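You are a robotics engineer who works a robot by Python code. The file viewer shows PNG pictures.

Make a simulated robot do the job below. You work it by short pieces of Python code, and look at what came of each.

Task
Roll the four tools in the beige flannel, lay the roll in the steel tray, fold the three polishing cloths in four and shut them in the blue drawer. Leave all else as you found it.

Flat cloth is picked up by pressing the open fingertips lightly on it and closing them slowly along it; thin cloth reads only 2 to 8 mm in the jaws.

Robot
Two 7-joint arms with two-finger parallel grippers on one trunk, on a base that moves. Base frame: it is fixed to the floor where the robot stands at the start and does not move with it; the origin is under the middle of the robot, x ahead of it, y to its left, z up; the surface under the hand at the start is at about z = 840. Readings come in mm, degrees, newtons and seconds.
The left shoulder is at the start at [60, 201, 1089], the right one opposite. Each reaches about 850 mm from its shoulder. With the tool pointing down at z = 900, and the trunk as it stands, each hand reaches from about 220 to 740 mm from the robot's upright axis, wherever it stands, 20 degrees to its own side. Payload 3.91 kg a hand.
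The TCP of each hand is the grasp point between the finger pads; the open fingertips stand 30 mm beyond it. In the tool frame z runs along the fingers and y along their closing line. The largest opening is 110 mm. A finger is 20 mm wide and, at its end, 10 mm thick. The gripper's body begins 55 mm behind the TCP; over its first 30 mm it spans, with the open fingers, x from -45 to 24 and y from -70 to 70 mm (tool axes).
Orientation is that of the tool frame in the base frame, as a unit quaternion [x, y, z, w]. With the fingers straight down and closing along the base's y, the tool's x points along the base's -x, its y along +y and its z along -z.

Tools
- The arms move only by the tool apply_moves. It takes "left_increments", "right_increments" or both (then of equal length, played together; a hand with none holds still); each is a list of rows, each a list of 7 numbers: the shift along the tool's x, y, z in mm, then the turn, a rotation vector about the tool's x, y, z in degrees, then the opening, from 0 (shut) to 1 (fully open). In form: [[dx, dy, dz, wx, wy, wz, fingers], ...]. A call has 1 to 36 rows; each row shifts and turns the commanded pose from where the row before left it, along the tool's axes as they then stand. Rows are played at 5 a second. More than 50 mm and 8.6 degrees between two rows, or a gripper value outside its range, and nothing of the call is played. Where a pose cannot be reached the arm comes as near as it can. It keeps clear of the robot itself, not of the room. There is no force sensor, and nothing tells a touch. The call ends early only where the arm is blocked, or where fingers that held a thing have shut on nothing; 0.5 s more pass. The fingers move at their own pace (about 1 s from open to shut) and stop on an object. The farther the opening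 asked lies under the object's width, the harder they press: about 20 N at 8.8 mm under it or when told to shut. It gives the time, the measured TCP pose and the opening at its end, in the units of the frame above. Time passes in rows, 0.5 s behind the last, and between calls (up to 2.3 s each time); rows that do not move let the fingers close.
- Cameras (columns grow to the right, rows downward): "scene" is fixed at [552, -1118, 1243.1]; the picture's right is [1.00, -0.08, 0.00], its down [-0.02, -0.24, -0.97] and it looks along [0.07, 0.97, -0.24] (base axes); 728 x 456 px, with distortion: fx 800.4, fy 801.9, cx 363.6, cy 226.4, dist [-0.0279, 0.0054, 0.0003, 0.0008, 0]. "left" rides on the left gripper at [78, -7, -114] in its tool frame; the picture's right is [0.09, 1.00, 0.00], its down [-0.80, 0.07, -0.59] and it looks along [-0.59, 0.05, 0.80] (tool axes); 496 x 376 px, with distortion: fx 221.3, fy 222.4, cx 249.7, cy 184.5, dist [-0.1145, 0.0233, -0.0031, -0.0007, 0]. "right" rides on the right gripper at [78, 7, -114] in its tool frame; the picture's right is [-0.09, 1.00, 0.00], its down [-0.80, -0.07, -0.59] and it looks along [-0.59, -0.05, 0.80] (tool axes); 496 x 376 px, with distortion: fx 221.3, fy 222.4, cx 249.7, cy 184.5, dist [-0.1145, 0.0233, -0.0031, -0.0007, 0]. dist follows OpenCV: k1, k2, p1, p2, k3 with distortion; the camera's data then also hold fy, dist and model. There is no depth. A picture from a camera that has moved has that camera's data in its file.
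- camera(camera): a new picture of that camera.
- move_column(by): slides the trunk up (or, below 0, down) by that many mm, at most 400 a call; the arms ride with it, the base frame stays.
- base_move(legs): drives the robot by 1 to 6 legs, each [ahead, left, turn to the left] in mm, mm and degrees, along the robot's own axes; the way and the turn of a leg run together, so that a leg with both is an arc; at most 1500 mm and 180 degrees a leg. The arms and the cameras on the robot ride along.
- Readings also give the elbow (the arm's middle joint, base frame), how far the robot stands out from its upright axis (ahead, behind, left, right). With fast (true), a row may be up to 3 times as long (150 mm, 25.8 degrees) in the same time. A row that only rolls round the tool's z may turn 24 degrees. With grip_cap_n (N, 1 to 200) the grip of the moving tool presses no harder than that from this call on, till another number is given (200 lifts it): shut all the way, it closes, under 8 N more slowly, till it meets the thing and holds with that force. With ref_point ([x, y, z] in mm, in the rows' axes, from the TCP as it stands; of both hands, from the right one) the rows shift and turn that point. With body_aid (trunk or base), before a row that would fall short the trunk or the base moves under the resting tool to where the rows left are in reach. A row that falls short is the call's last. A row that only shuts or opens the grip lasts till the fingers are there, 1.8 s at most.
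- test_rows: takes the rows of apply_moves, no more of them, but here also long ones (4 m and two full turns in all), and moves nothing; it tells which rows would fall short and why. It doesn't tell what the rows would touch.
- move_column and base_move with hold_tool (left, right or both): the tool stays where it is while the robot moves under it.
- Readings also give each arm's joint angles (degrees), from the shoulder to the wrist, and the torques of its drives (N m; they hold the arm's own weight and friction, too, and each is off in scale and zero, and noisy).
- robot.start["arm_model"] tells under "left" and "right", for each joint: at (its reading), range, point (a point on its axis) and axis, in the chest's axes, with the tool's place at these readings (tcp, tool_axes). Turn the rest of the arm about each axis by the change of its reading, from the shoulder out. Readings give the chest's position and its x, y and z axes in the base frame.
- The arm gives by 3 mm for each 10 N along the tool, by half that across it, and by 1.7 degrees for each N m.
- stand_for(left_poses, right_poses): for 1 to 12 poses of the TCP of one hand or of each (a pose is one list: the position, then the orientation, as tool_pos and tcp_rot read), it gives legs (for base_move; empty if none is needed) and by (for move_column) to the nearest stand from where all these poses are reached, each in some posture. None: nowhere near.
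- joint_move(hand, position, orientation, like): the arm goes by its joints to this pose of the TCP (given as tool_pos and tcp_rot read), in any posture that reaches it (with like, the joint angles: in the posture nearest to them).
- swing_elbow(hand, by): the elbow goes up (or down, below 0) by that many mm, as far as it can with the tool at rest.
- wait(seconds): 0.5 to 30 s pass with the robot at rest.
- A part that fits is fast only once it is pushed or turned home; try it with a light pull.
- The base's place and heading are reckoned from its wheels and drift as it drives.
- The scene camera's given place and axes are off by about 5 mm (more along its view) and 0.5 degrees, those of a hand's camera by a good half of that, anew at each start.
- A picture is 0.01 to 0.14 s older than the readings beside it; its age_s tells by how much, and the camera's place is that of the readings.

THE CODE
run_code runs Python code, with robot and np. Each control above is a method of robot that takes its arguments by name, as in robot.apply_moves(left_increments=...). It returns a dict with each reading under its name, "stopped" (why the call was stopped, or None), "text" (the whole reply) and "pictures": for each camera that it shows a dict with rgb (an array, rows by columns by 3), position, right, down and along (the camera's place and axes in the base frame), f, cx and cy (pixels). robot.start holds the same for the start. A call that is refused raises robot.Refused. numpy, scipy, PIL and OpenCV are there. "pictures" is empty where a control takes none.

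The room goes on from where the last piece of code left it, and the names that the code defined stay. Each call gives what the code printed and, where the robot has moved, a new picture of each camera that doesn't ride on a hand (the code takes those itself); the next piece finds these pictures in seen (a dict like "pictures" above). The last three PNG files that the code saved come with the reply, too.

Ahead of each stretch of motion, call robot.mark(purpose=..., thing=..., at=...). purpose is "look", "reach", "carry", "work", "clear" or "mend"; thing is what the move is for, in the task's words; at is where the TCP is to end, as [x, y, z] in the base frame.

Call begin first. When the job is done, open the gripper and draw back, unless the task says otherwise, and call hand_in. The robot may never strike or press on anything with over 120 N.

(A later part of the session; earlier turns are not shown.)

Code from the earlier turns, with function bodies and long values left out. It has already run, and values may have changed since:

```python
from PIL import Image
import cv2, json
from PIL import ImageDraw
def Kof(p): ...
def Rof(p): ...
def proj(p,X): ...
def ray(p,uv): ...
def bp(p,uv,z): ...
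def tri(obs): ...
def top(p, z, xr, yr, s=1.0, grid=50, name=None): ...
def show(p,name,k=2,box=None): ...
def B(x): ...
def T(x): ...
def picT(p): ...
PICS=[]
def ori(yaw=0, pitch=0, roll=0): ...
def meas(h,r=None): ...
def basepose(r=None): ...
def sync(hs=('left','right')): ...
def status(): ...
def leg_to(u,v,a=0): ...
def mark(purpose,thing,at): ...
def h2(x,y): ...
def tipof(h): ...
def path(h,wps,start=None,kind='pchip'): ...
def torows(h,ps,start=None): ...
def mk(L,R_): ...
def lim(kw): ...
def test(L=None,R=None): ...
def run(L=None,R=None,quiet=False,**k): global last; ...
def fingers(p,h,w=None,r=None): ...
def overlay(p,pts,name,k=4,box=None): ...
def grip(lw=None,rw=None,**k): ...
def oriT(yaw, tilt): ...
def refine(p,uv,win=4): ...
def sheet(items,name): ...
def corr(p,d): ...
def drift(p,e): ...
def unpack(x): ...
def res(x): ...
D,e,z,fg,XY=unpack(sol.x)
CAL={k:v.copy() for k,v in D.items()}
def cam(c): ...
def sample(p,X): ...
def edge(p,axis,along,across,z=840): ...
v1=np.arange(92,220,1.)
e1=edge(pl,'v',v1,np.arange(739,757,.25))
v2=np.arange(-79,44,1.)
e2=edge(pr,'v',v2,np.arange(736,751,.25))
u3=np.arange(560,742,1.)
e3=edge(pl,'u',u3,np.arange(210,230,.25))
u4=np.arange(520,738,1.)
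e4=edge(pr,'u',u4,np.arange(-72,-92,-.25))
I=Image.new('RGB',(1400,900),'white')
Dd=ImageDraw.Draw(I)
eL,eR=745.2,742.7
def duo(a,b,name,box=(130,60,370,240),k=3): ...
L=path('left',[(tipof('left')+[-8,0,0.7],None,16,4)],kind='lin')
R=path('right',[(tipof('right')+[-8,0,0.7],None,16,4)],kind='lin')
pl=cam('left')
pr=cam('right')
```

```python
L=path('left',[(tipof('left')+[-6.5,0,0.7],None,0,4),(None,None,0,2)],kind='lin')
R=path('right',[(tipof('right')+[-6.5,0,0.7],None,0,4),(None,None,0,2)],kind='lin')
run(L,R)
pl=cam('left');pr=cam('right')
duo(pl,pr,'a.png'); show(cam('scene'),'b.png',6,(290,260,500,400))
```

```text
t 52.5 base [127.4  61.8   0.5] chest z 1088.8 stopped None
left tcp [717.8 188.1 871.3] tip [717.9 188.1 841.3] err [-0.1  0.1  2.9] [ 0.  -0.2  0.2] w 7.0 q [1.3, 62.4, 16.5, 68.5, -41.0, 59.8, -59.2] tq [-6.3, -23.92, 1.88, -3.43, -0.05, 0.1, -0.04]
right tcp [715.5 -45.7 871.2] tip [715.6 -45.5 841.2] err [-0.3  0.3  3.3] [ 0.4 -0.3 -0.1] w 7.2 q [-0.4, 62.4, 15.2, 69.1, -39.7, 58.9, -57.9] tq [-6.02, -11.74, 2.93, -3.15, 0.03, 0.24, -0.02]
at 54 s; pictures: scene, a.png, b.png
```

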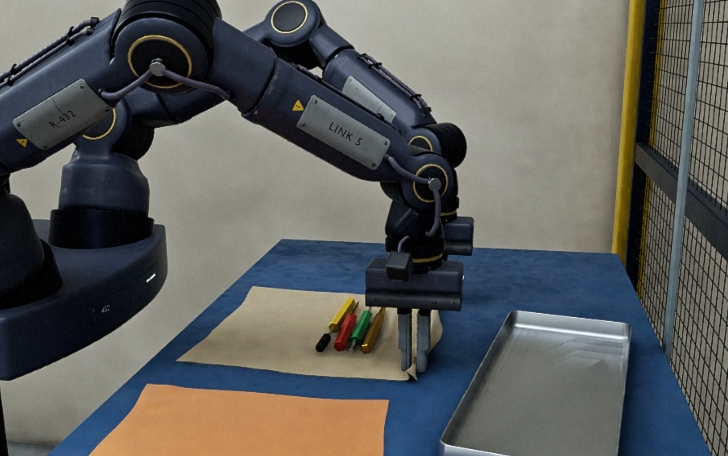

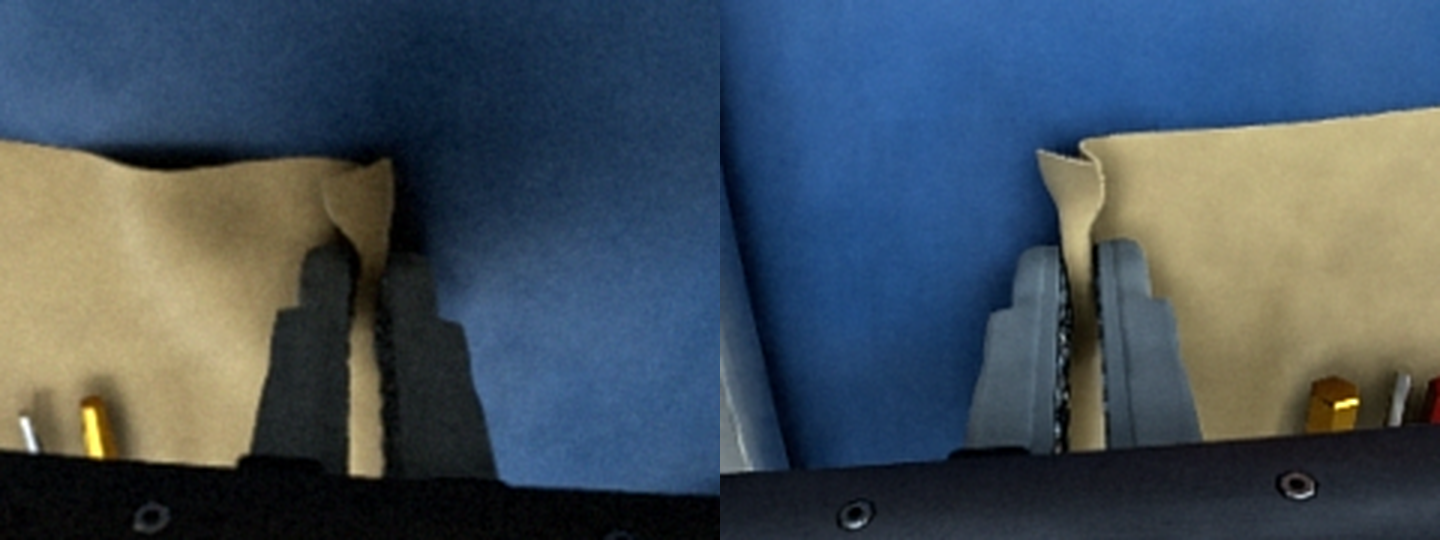

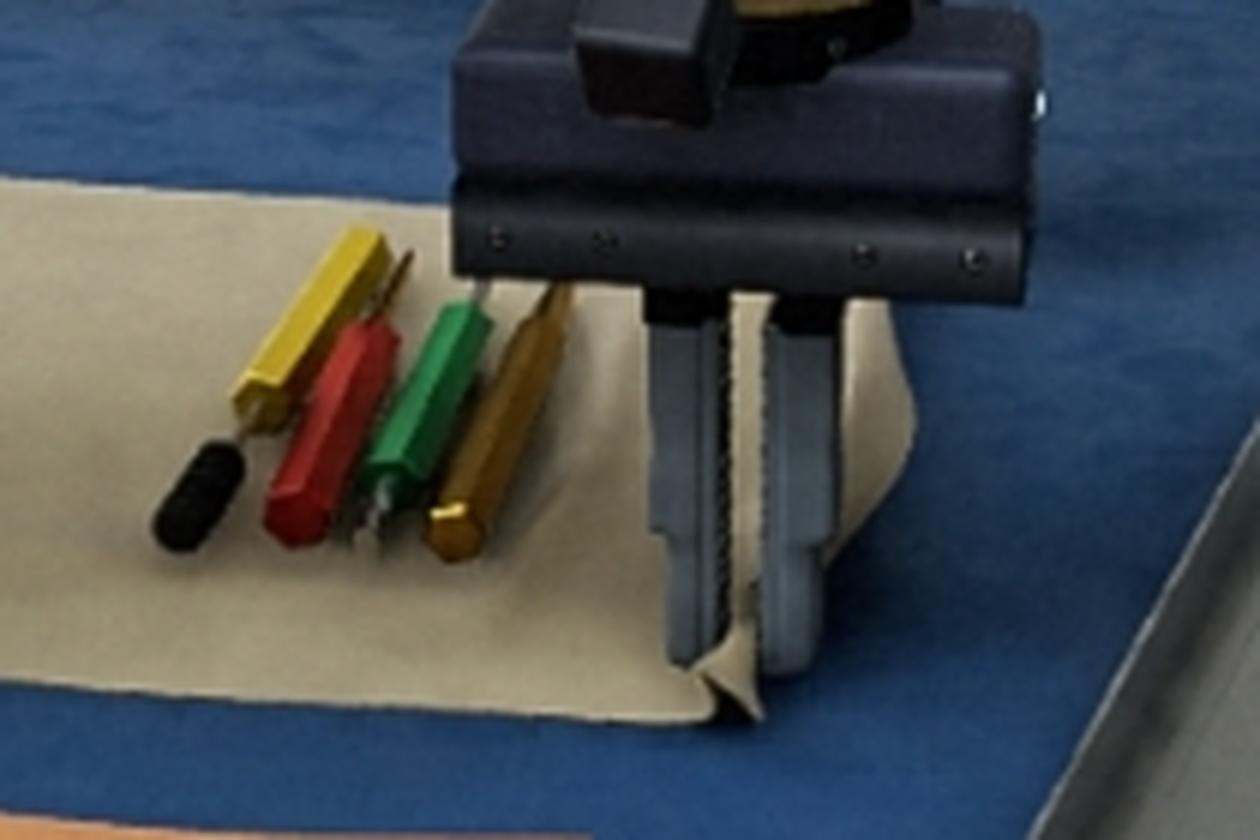

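```python
def both(wps,vL,vR,du=(0,0),**k):
    # wps: (u,z,pitch,width,n)
    L=path('left',[((u+du[0],vL,z),ori(-90,pt),w,n) for u,z,pt,w,n in wps],**k)
    R=path('right',[((u+du[1],vR,z),ori(90,pt),w,n) for u,z,pt,w,n in wps],**k)
    return L,R
L,R=both([(706,866,2,0,3),(680,888,8,0,3),(648,894,16,0,2),(617,884,24,0,3),(598,871,31,0,2),(588,863,35,0,2)],188,-46,du=(1,0))
r=test(L,R)
mark('work','beige flannel',[571,188,888])
run(L,R)
def look(box=(270,250,500,400),k=6):
    global pl,pr,ps
    pl=cam('left');pr=cam('right');ps=cam('scene')
    duo(pl,pr,'a.png',box=(70,0,430,250),k=2); show(ps,'b.png',k,box)
look()
```

```text
{'left_increments': (np.float64(18.4), np.float64(4.0), 15), 'right_increments': (np.float64(18.4), np.float64(4.0), 15)}
every row is in reach
t 57.9 base [127.4  61.8   0.5] chest z 1088.8 stopped None
left tcp [570.8 187.9 887.8] tip [588.  187.9 863.2] err [-1.  -0.1  0.2] [ 0.2 -0.  -0.1] w 2.0 q [-14.7, 42.1, -1.9, 128.9, -133.3, 32.2, 48.3] tq [-4.98, -16.93, 0.89, -2.54, -0.12, 0.54, -0.15]
right tcp [569.3 -45.3 888.9] tip [586.5 -45.4 864.3] err [-1.5  0.7  1.3] [-0.3  0.   0. ] w 2.2 q [-18.5, 43.0, -2.8, 128.5, -130.5, 32.7, 49.2] tq [-4.89, -8.07, 2.09, -1.68, -0.18, 0.79, -0.1]
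at 59 s; pictures: scene, a.png, b.png
```

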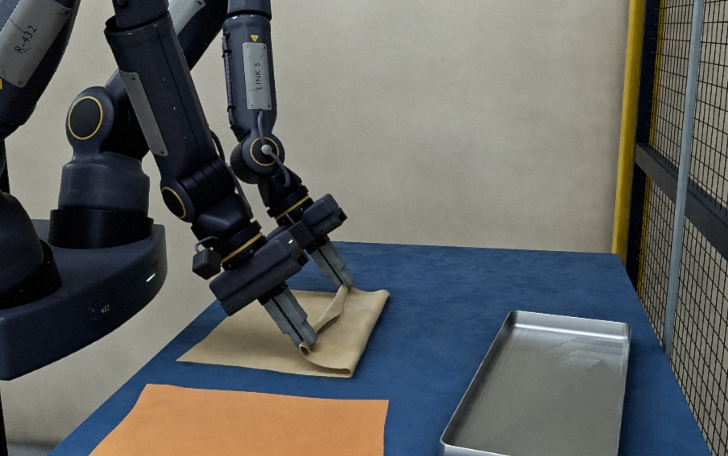

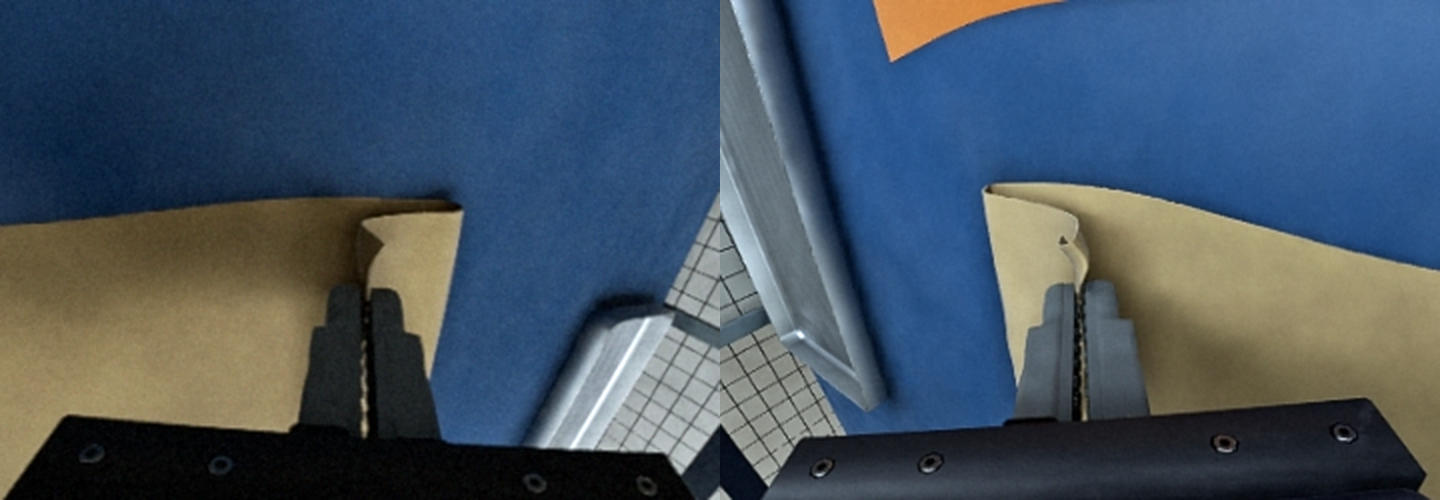

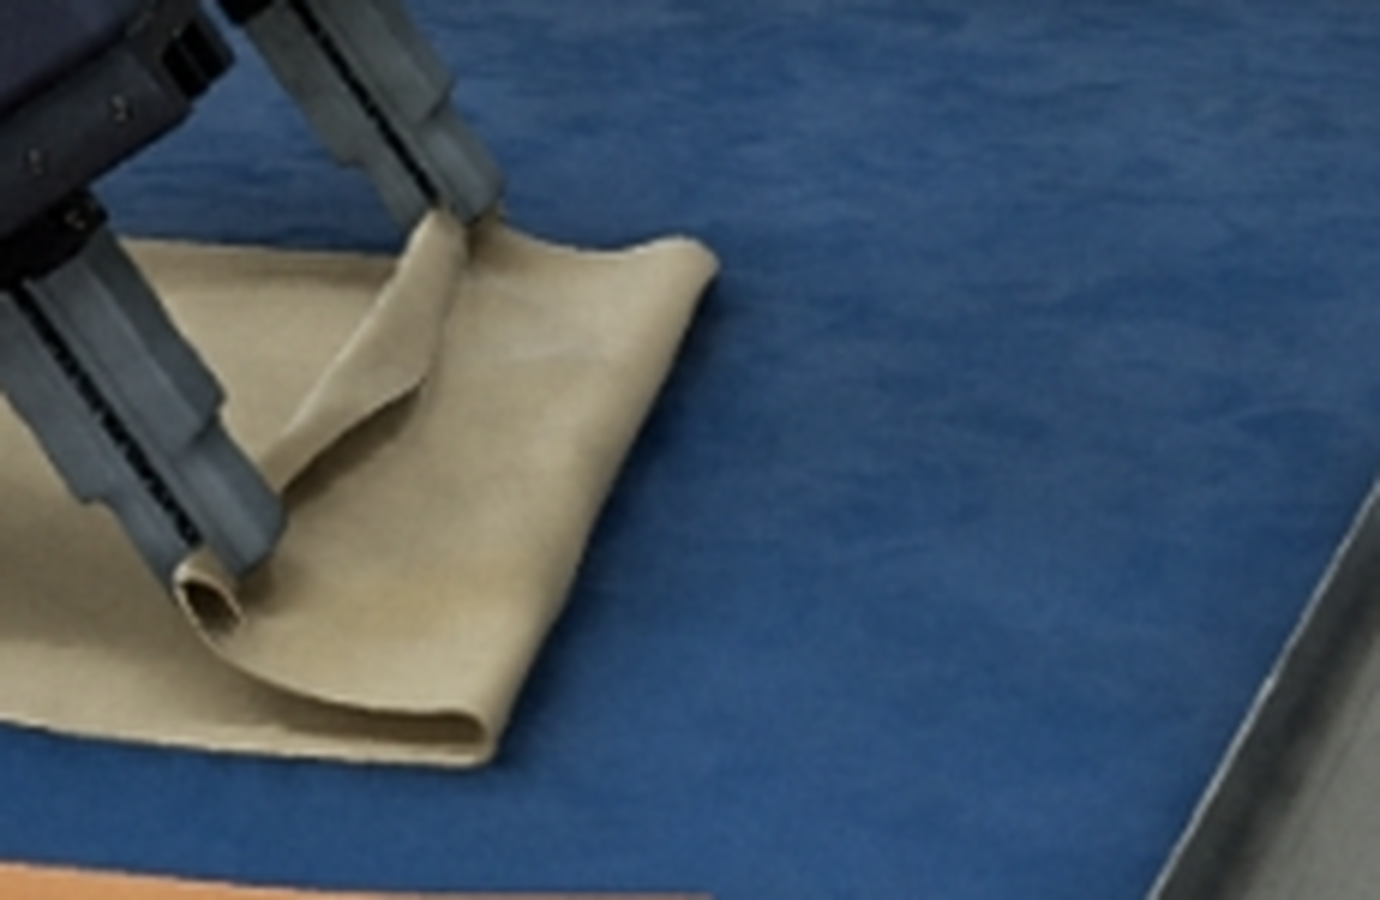

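```python
top(pl,845,(400,760),(60,320),3,name='a.png',grid=20);top(pr,845,(400,760),(-170,90),3,name='b.png',grid=20)
top(ps,850,(400,760),(-120,260),3,name='c.png',grid=20)
```

```text
at 59 s; pictures: a.png, b.png, c.png
```

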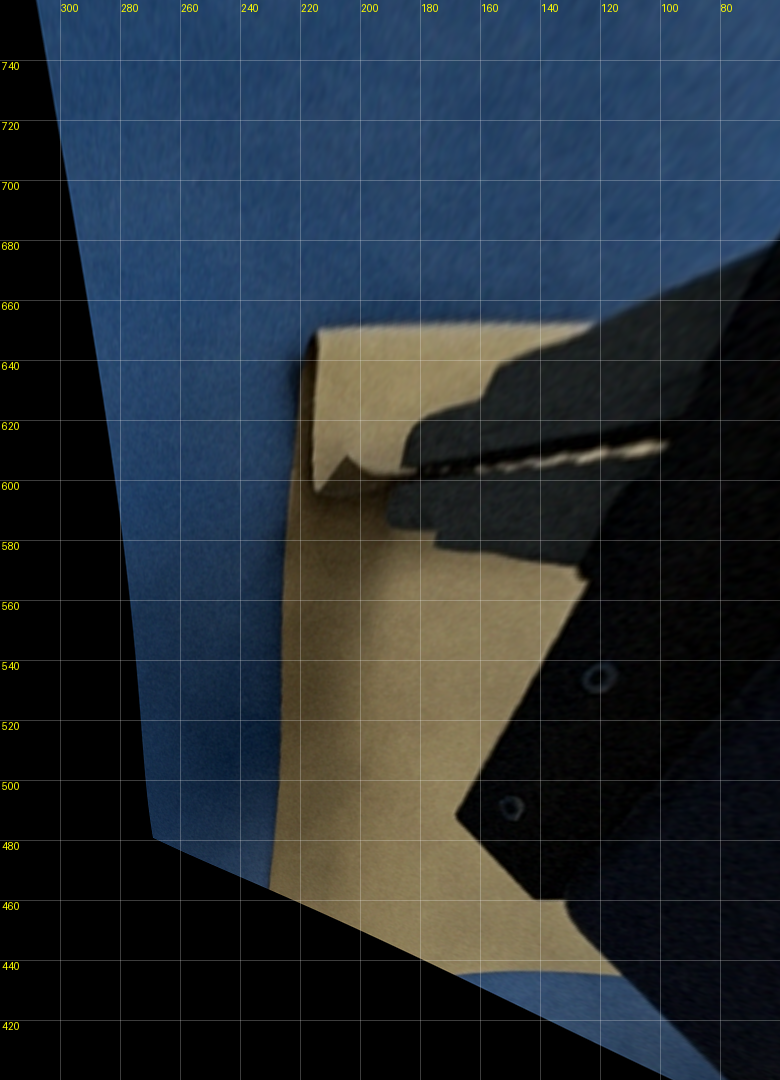

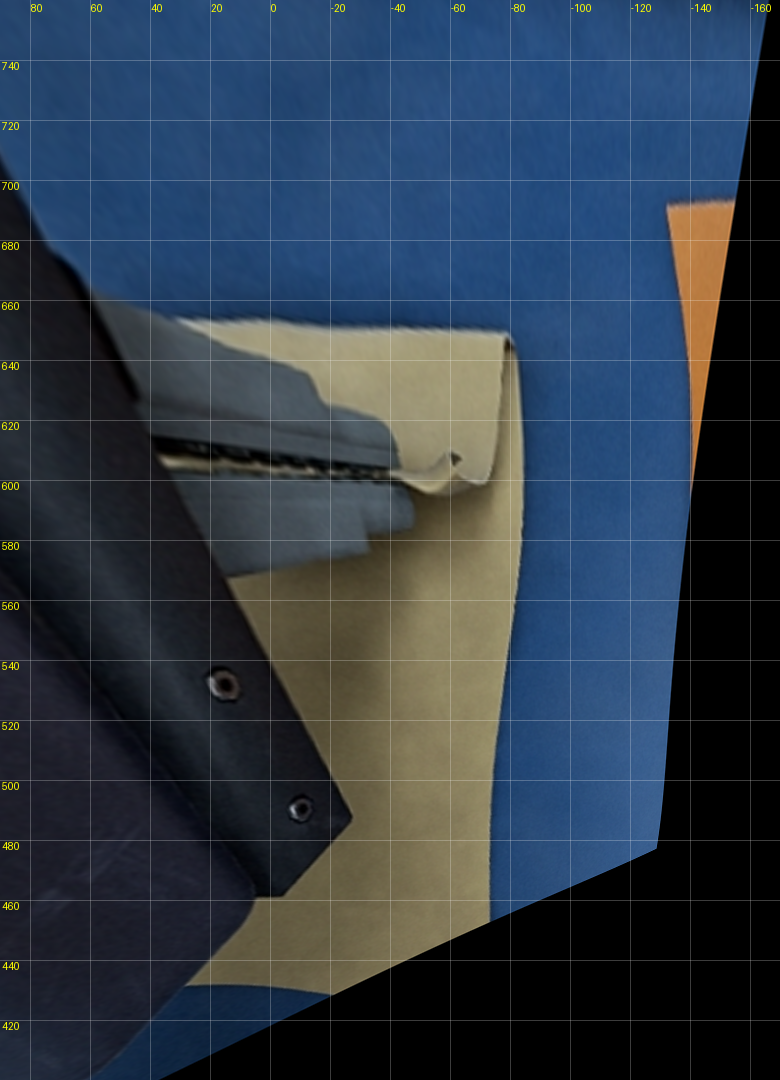

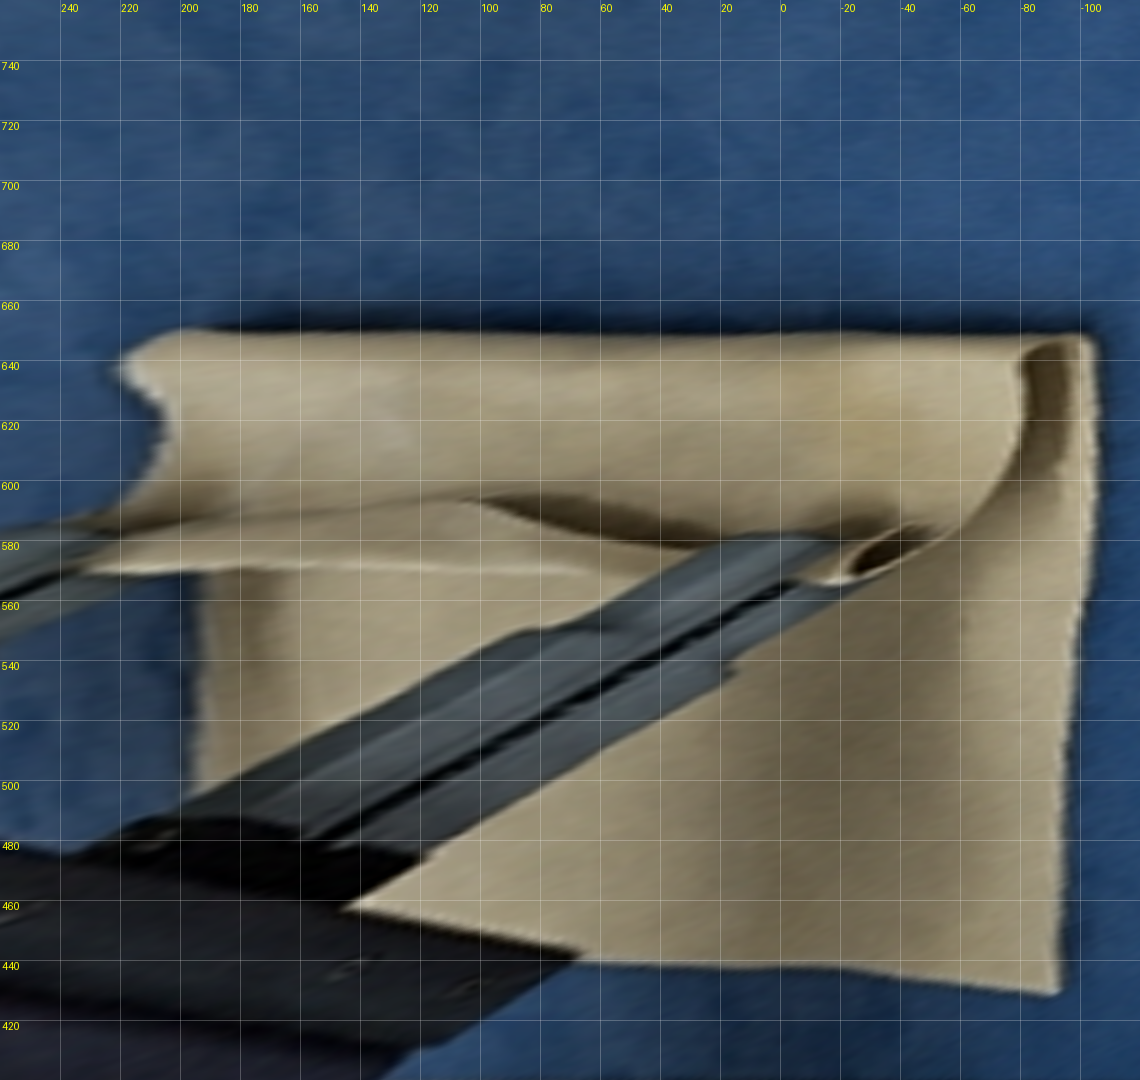

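```python
L,R=both([(584,858,35,0,2),(584,858,35,16,2),(583,858,35,16,1),(565,870,33,20,3),(510,893,18,28,4),(447,882,0,32,5)],188,-46,du=(1,0))
r=test(L,R)
mark('clear','beige flannel',[447,188,912])
run(L,R)
look((150,250,450,400),4.6)
top(pl,840,(380,680),(60,320),3,name='c.png',grid=20)
```

```text
{'left_increments': (np.float64(15.5), np.float64(3.8), 17), 'right_increments': (np.float64(15.5), np.float64(3.8), 17)}
every row is in reach
t 67.8 base [127.4  61.8   0.5] chest z 1089.0 stopped None
left tcp [446.8 187.2 912.6] tip [446.9 187.3 882.6] err [-1.2 -0.8  0.6] [ 0.1 -0.2  0.1] w 31.2 q [-12.6, 29.8, 6.0, 130.3, -42.9, 33.8, -33.4] tq [-3.83, -12.84, 0.97, -2.78, -0.1, -0.08, -0.1]
right tcp [445.1 -45.8 912.9] tip [445.2 -45.8 882.9] err [-1.9  0.2  0.9] [ 0.1 -0.1  0.1] w 30.5 q [-14.8, 30.8, 6.3, 129.9, -42.1, 33.9, -31.2] tq [-3.61, -6.66, 2.46, -2.31, 0.06, 0.19, -0.04]
at 68 s; pictures: scene, a.png, b.png, c.png
```

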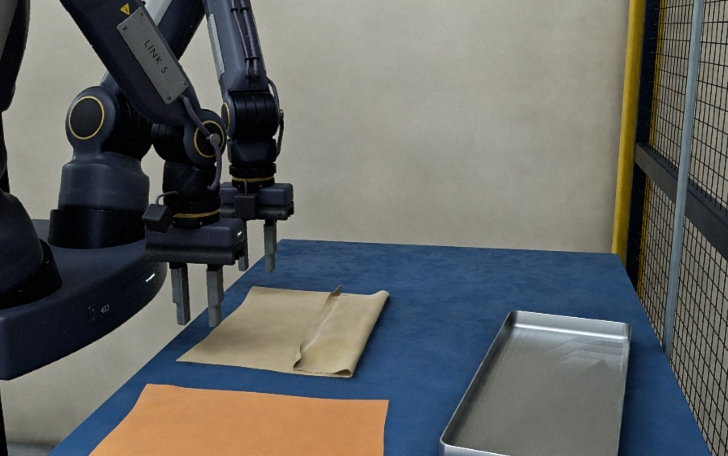

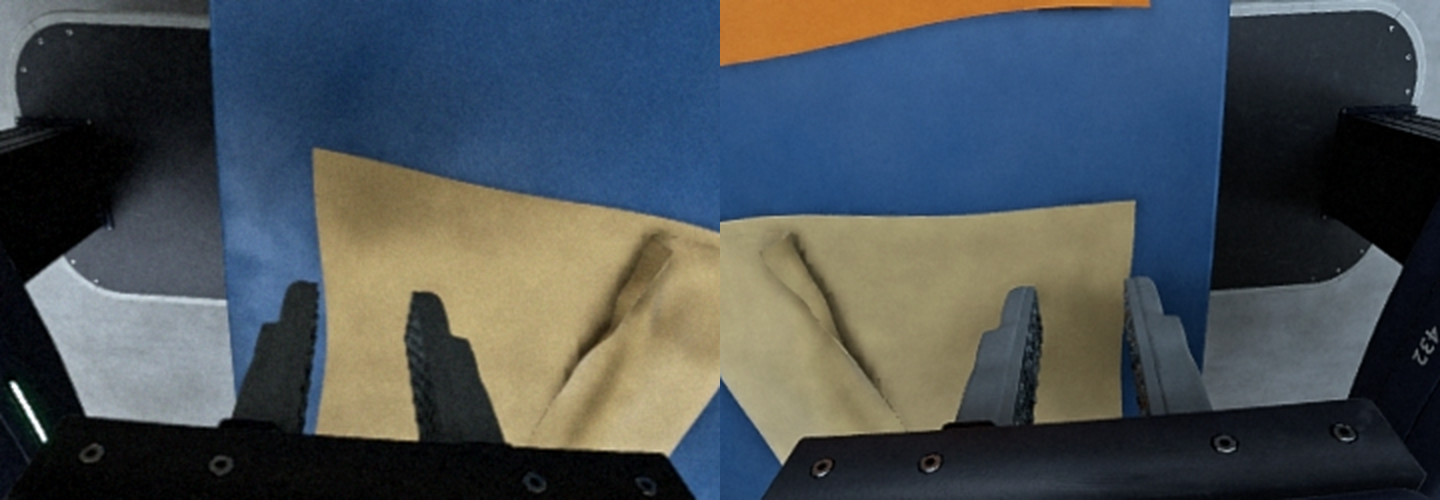

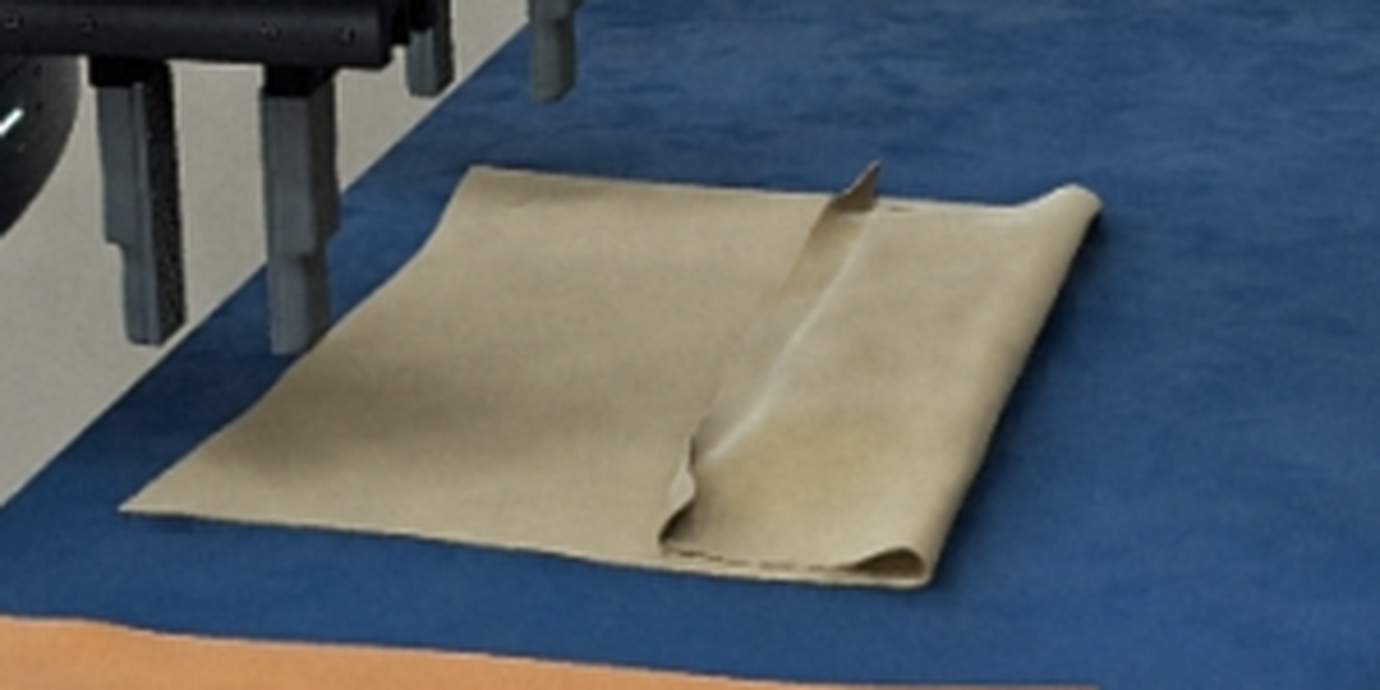

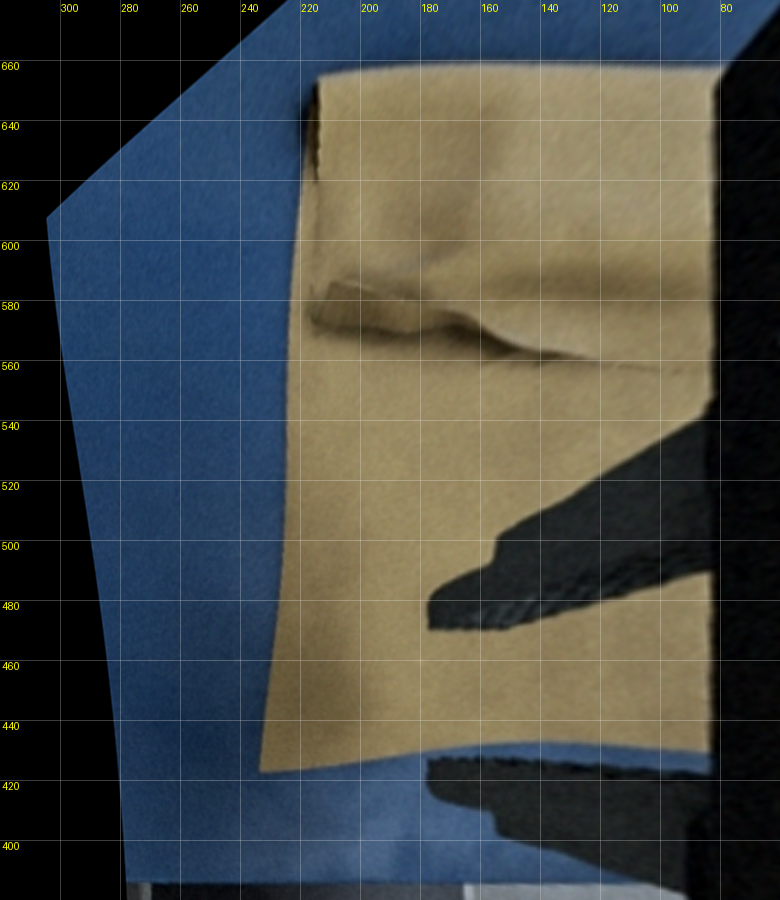

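```python
eL=edge(pl,'v',np.arange(180,197,2.),np.arange(420,440,.25)).mean()
eR=edge(pr,'v',np.arange(-56,-42,2.),np.arange(415,435,.25)).mean()
print(eL,eR)
def pinch2(tl,tr,dl,dr,w=28,press=838.0,n=6):
    """hands hover above; tl,tr = xy of jaw centre; dl,dr = unit direction the outer finger travels"""
    L=R=None
    if tl is not None: L=path('left',[((*tl,850),None,w,2),((*tl,press),None,None,2)])
    if tr is not None: R=path('right',[((*tr,850),None,w,2),((*tr,press-.3),None,None,2)])
    if L: L+=path('left',[(None,None,None,1),((*(np.array(tl)+np.array(dl)*(w/2-2)),press+.8),None,0,n),(None,None,0,3)],start=L[-1],kind='lin')
    if R: R+=path('right',[(None,None,None,1),((*(np.array(tr)+np.array(dr)*(w/2-2)),press+.5),None,0,n),(None,None,0,3)],start=R[-1],kind='lin')
    return run(L,R)
if abs(eL-428.5)<3 and abs(eR-423)<5:
    mark('reach','beige flannel',[eL+24,188,868])
    pinch2((eL+11+1.0,188.5),(eR+11+1.5,-46),(1,0),(1,0))
    look((150,250,450,400),4.6)
```

```text
428.26879421869916 421.8188816479274
t 70.7 base [127.3  61.7   0.5] chest z 1089.0 stopped None
left tcp [450.4 187.1 871.1] tip [450.5 187.2 841.1] err [-1.9 -1.4  2.3] [ 0.3 -0.4 -0.1] w 5.0 q [-14.7, 38.1, 0.1, 129.7, -50.6, 26.1, -27.1] tq [-3.38, -12.01, 0.45, -2.02, -0.1, -0.13, -0.05]
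right tcp [444.7 -45.6 871.1] tip [444.8 -45.6 841.1] err [-1.6  0.4  2.6] [ 0.  -0.3 -0.1] w 4.8 q [-17.6, 38.9, -0.1, 130.1, -50.1, 25.3, -24.0] tq [-3.6, -6.32, 1.74, -1.48, -0.08, -0.08, -0.05]
at 72 s; pictures: scene, a.png, b.png
```

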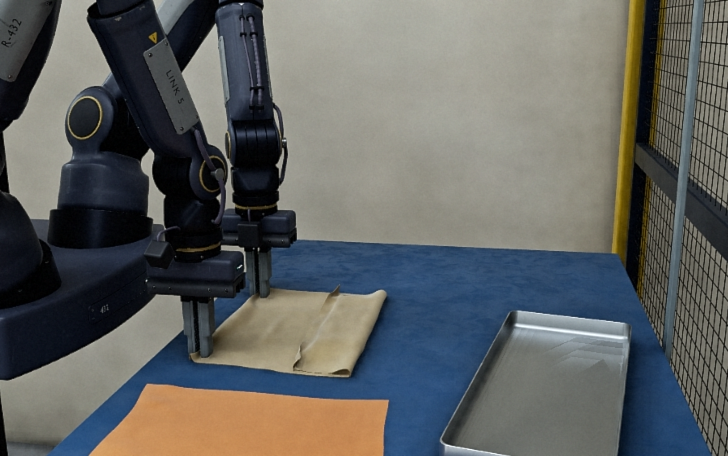

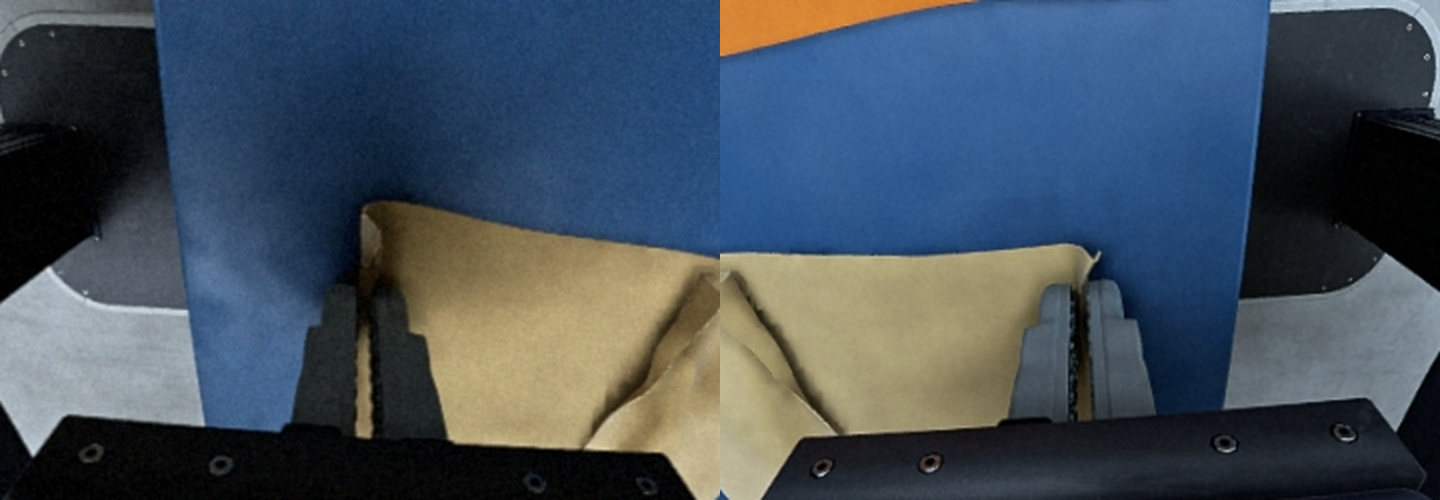

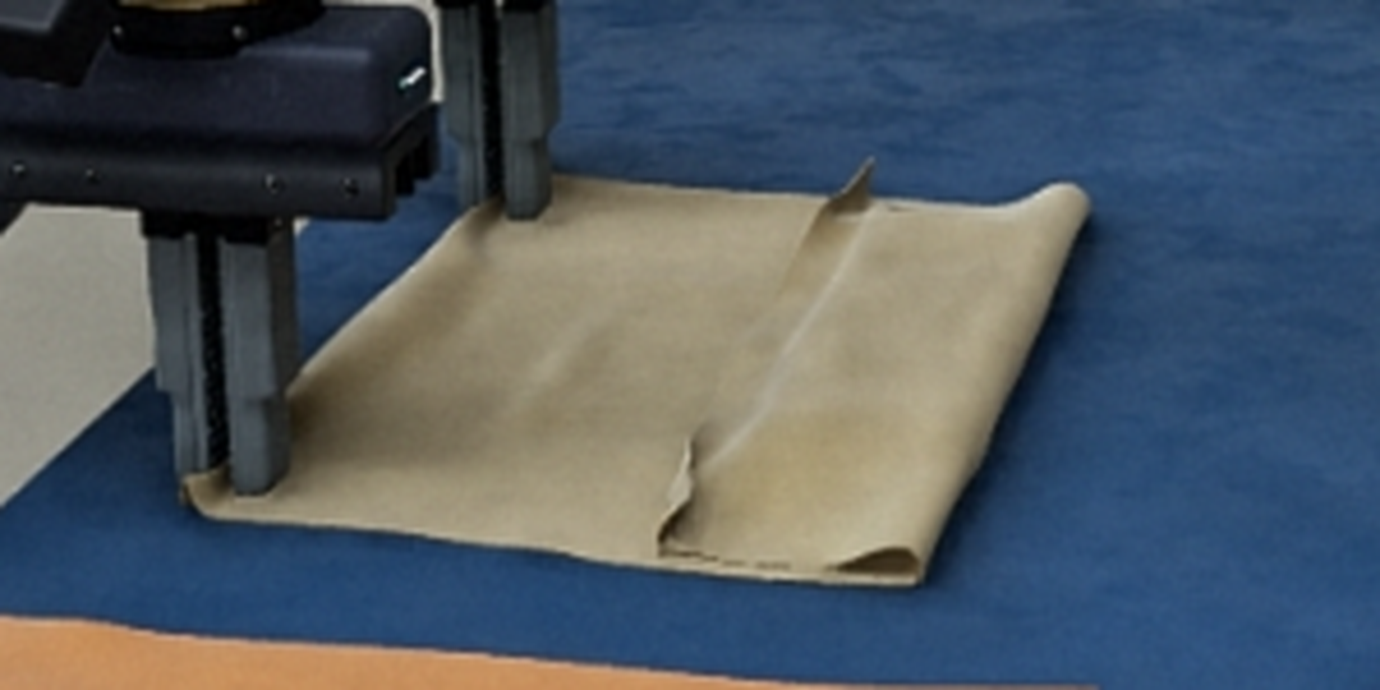

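```python
L=path('left',[((u,188,z),ori(-90,pt),0,n) for u,z,pt,n in [(468,874,0,2),(515,925,0,3),(582,948,-2,3),(642,928,-5,3),(680,886,-8,3),(694,862,-10,2),(697,850,-10,2)]])
R=path('right',[((u,-46,z),ori(90,pt),0,n) for u,z,pt,n in [(463,874,0,2),(512,925,0,3),(582,948,-2,3),(645,928,-5,3),(684,886,-8,3),(700,862,-10,2),(703,850,-10,2)]])
r=test(L,R)
mark('work','beige flannel',[702,188,880])
run(L,R)
look()
```

```text
{'left_increments': (np.float64(25.4), np.float64(1.0), 18), 'right_increments': (np.float64(26.4), np.float64(1.0), 18)}
every row is in reach
t 76.0 base [127.4  61.8   0.5] chest z 1089.0 stopped None
left tcp [701.9 188.  880.5] tip [696.8 188.2 850.9] err [-0.3  0.   1. ] [ 0.3 -0.2  0.3] w 2.0 q [-2.3, 63.9, 10.6, 62.3, -29.8, 70.4, -65.9] tq [-7.56, -27.28, 1.94, -4.86, 0.02, 0.13, -0.03]
right tcp [706.8 -45.6 880.5] tip [701.7 -45.6 850.9] err [-1.4  0.4  1. ] [-0.1 -0.2  0.1] w 2.0 q [-3.4, 65.2, 10.8, 60.4, -29.5, 71.2, -65.3] tq [-7.49, -14.12, 2.95, -4.7, -0.03, 0.26, 0.02]
at 77 s; pictures: scene, a.png, b.png
```

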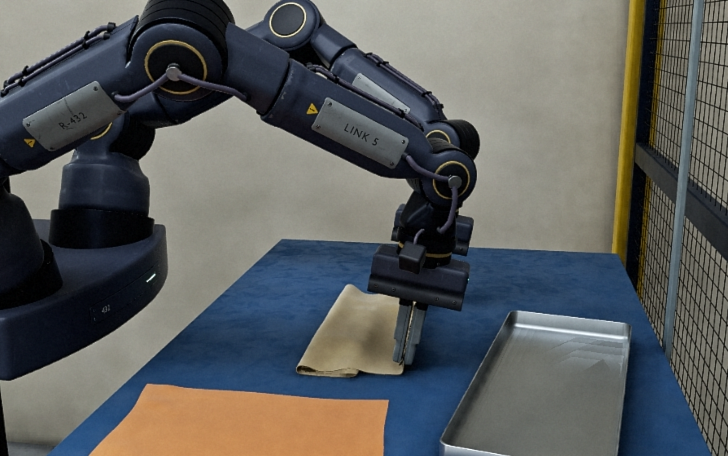

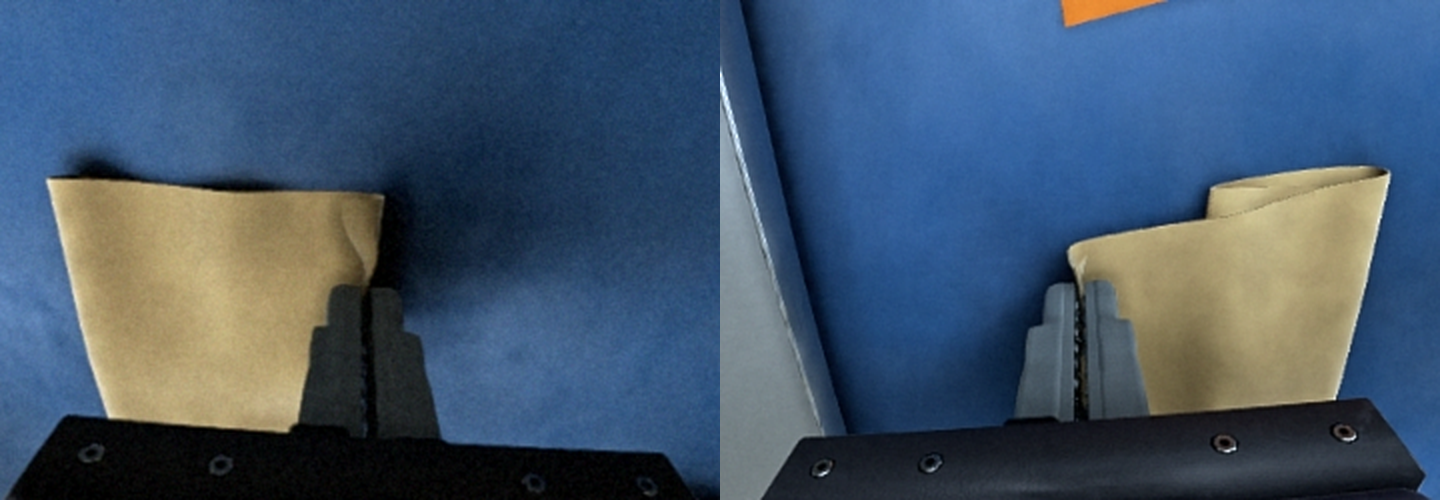

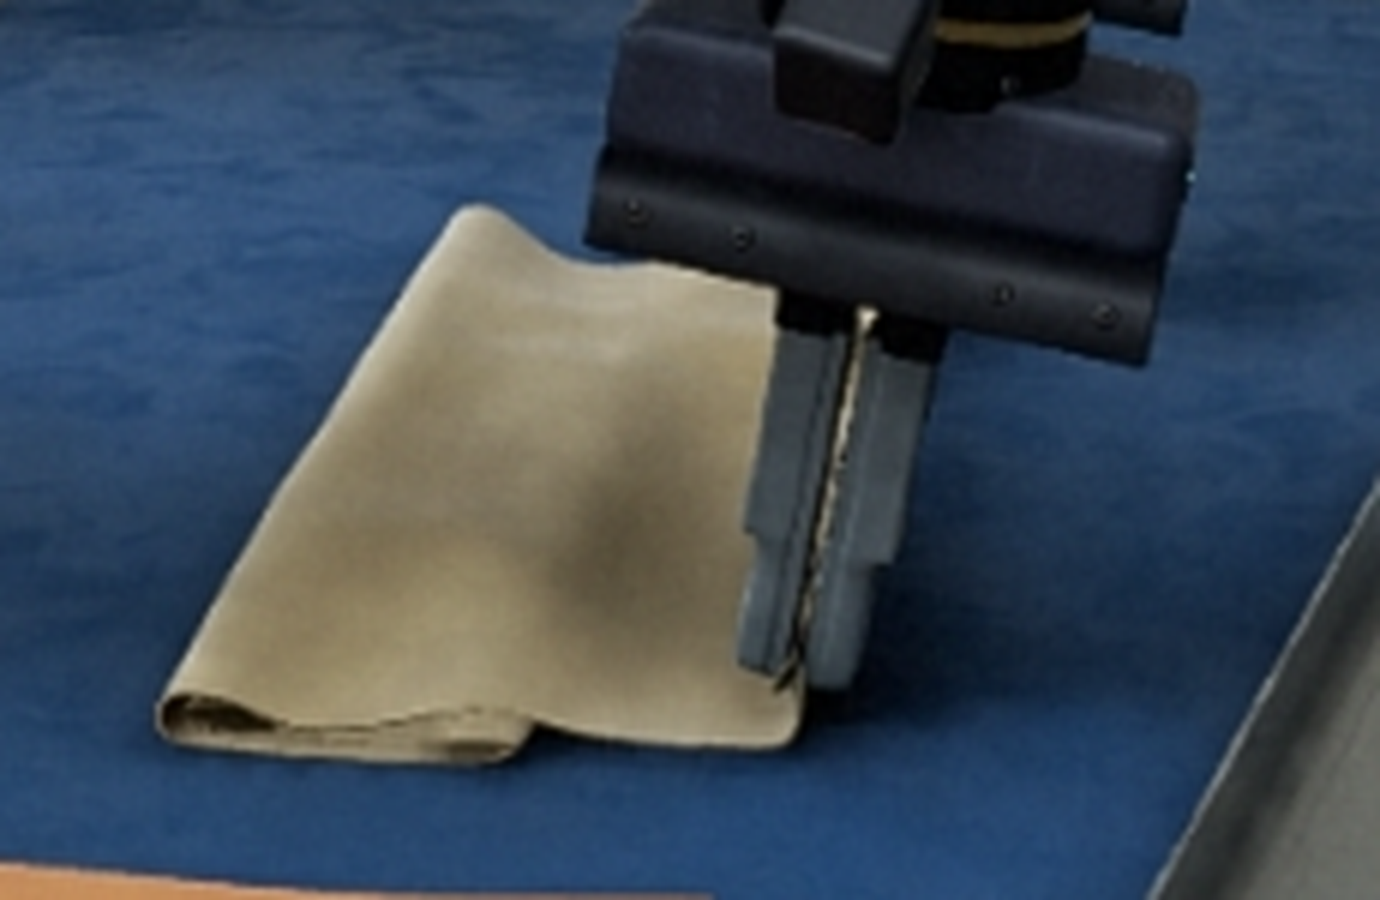

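```python
def tops(z=850,ur=(520,780),s=3,name='a.png'):
    a=top(pl,z,ur,(70,290),s,grid=20);b=top(pr,z,ur,(-150,70),s,grid=20)
    I=Image.new('RGB',(a.size[0]+b.size[0],a.size[1])); I.paste(a,(0,0)); I.paste(b,(a.size[0],0)); I.save(name)
tops(); top(ps,850,(520,780),(-140,290),3,name='b.png',grid=20)
```

```text
at 77 s; pictures: a.png, b.png
```

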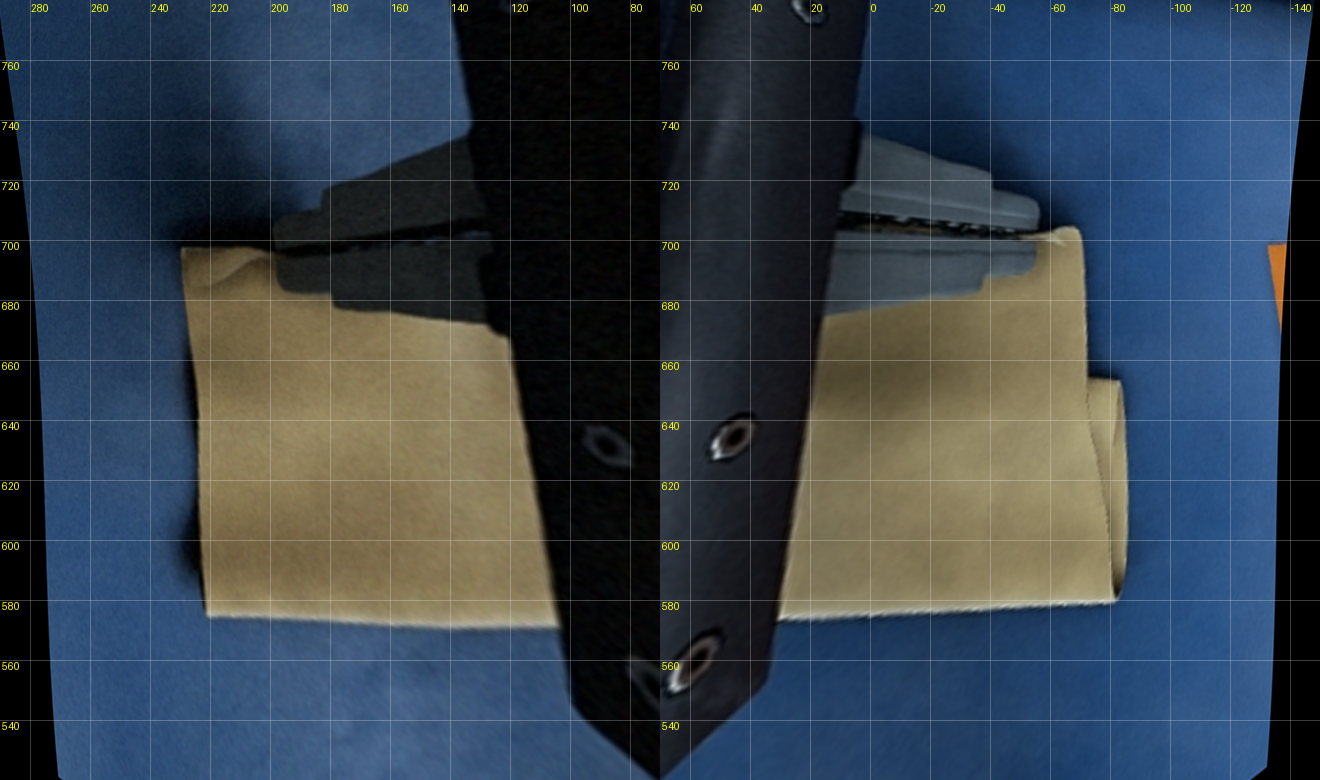

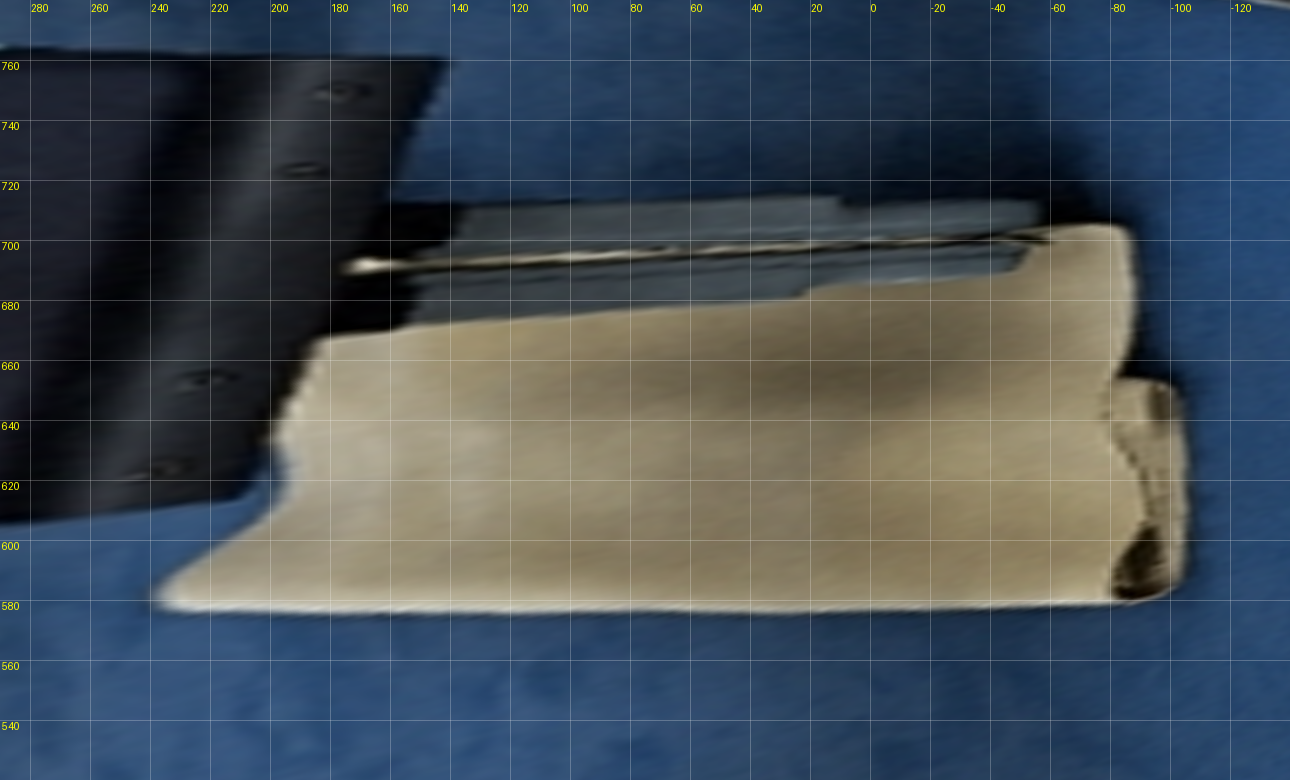

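```python
seq=[(704,847,-5,0,2),(706,845,0,0,1),(706,845,0,22,3),(706,845,0,22,1),(738,845.5,0,22,4),(742,872,0,30,2)]
L,R=both(seq,188,-46,du=(0,6))
L+=path('left',[((680,155,895),None,70,4),((620,131,890),None,104,4)],start=L[-1])
R+=path('right',[((682,-15,895),None,70,4),((620,9,890),None,104,4)],start=R[-1])
r=test(L,R)
if 'every row' in r['text']:
    mark('work','beige flannel',[740,188,875])
    run(L[:13],R[:13],quiet=True)
    mark('reach','the roll',[620,131,920])
    run(L[13:],R[13:])
    look(); tops(850,(520,780),name='c.png')
```

```text
{'left_increments': (np.float64(20.2), np.float64(5.0), 21), 'right_increments': (np.float64(20.8), np.float64(5.0), 21)}
every row is in reach
t 85.7 base [127.4  61.8   0.5] chest z 1089.0 stopped None
left tcp [619.1 130.4 920.8] tip [619.3 130.5 890.8] err [-0.9 -0.6  0.8] [ 0.2 -0.3  0.2] w 104.2 q [-12.0, 48.5, 8.9, 91.2, -33.7, 52.2, -48.2] tq [-5.6, -21.09, 2.06, -5.1, 0.05, 0.12, -0.1]
right tcp [619.    9.6 921.1] tip [619.1   9.6 891.1] err [-1.   0.6  1.1] [ 0.  -0.2 -0.1] w 104.0 q [-13.1, 49.2, 8.9, 90.5, -33.2, 52.5, -47.0] tq [-5.38, -10.59, 3.28, -4.81, 0.1, 0.22, -0.07]
at 86 s; pictures: scene, a.png, b.png, c.png
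```

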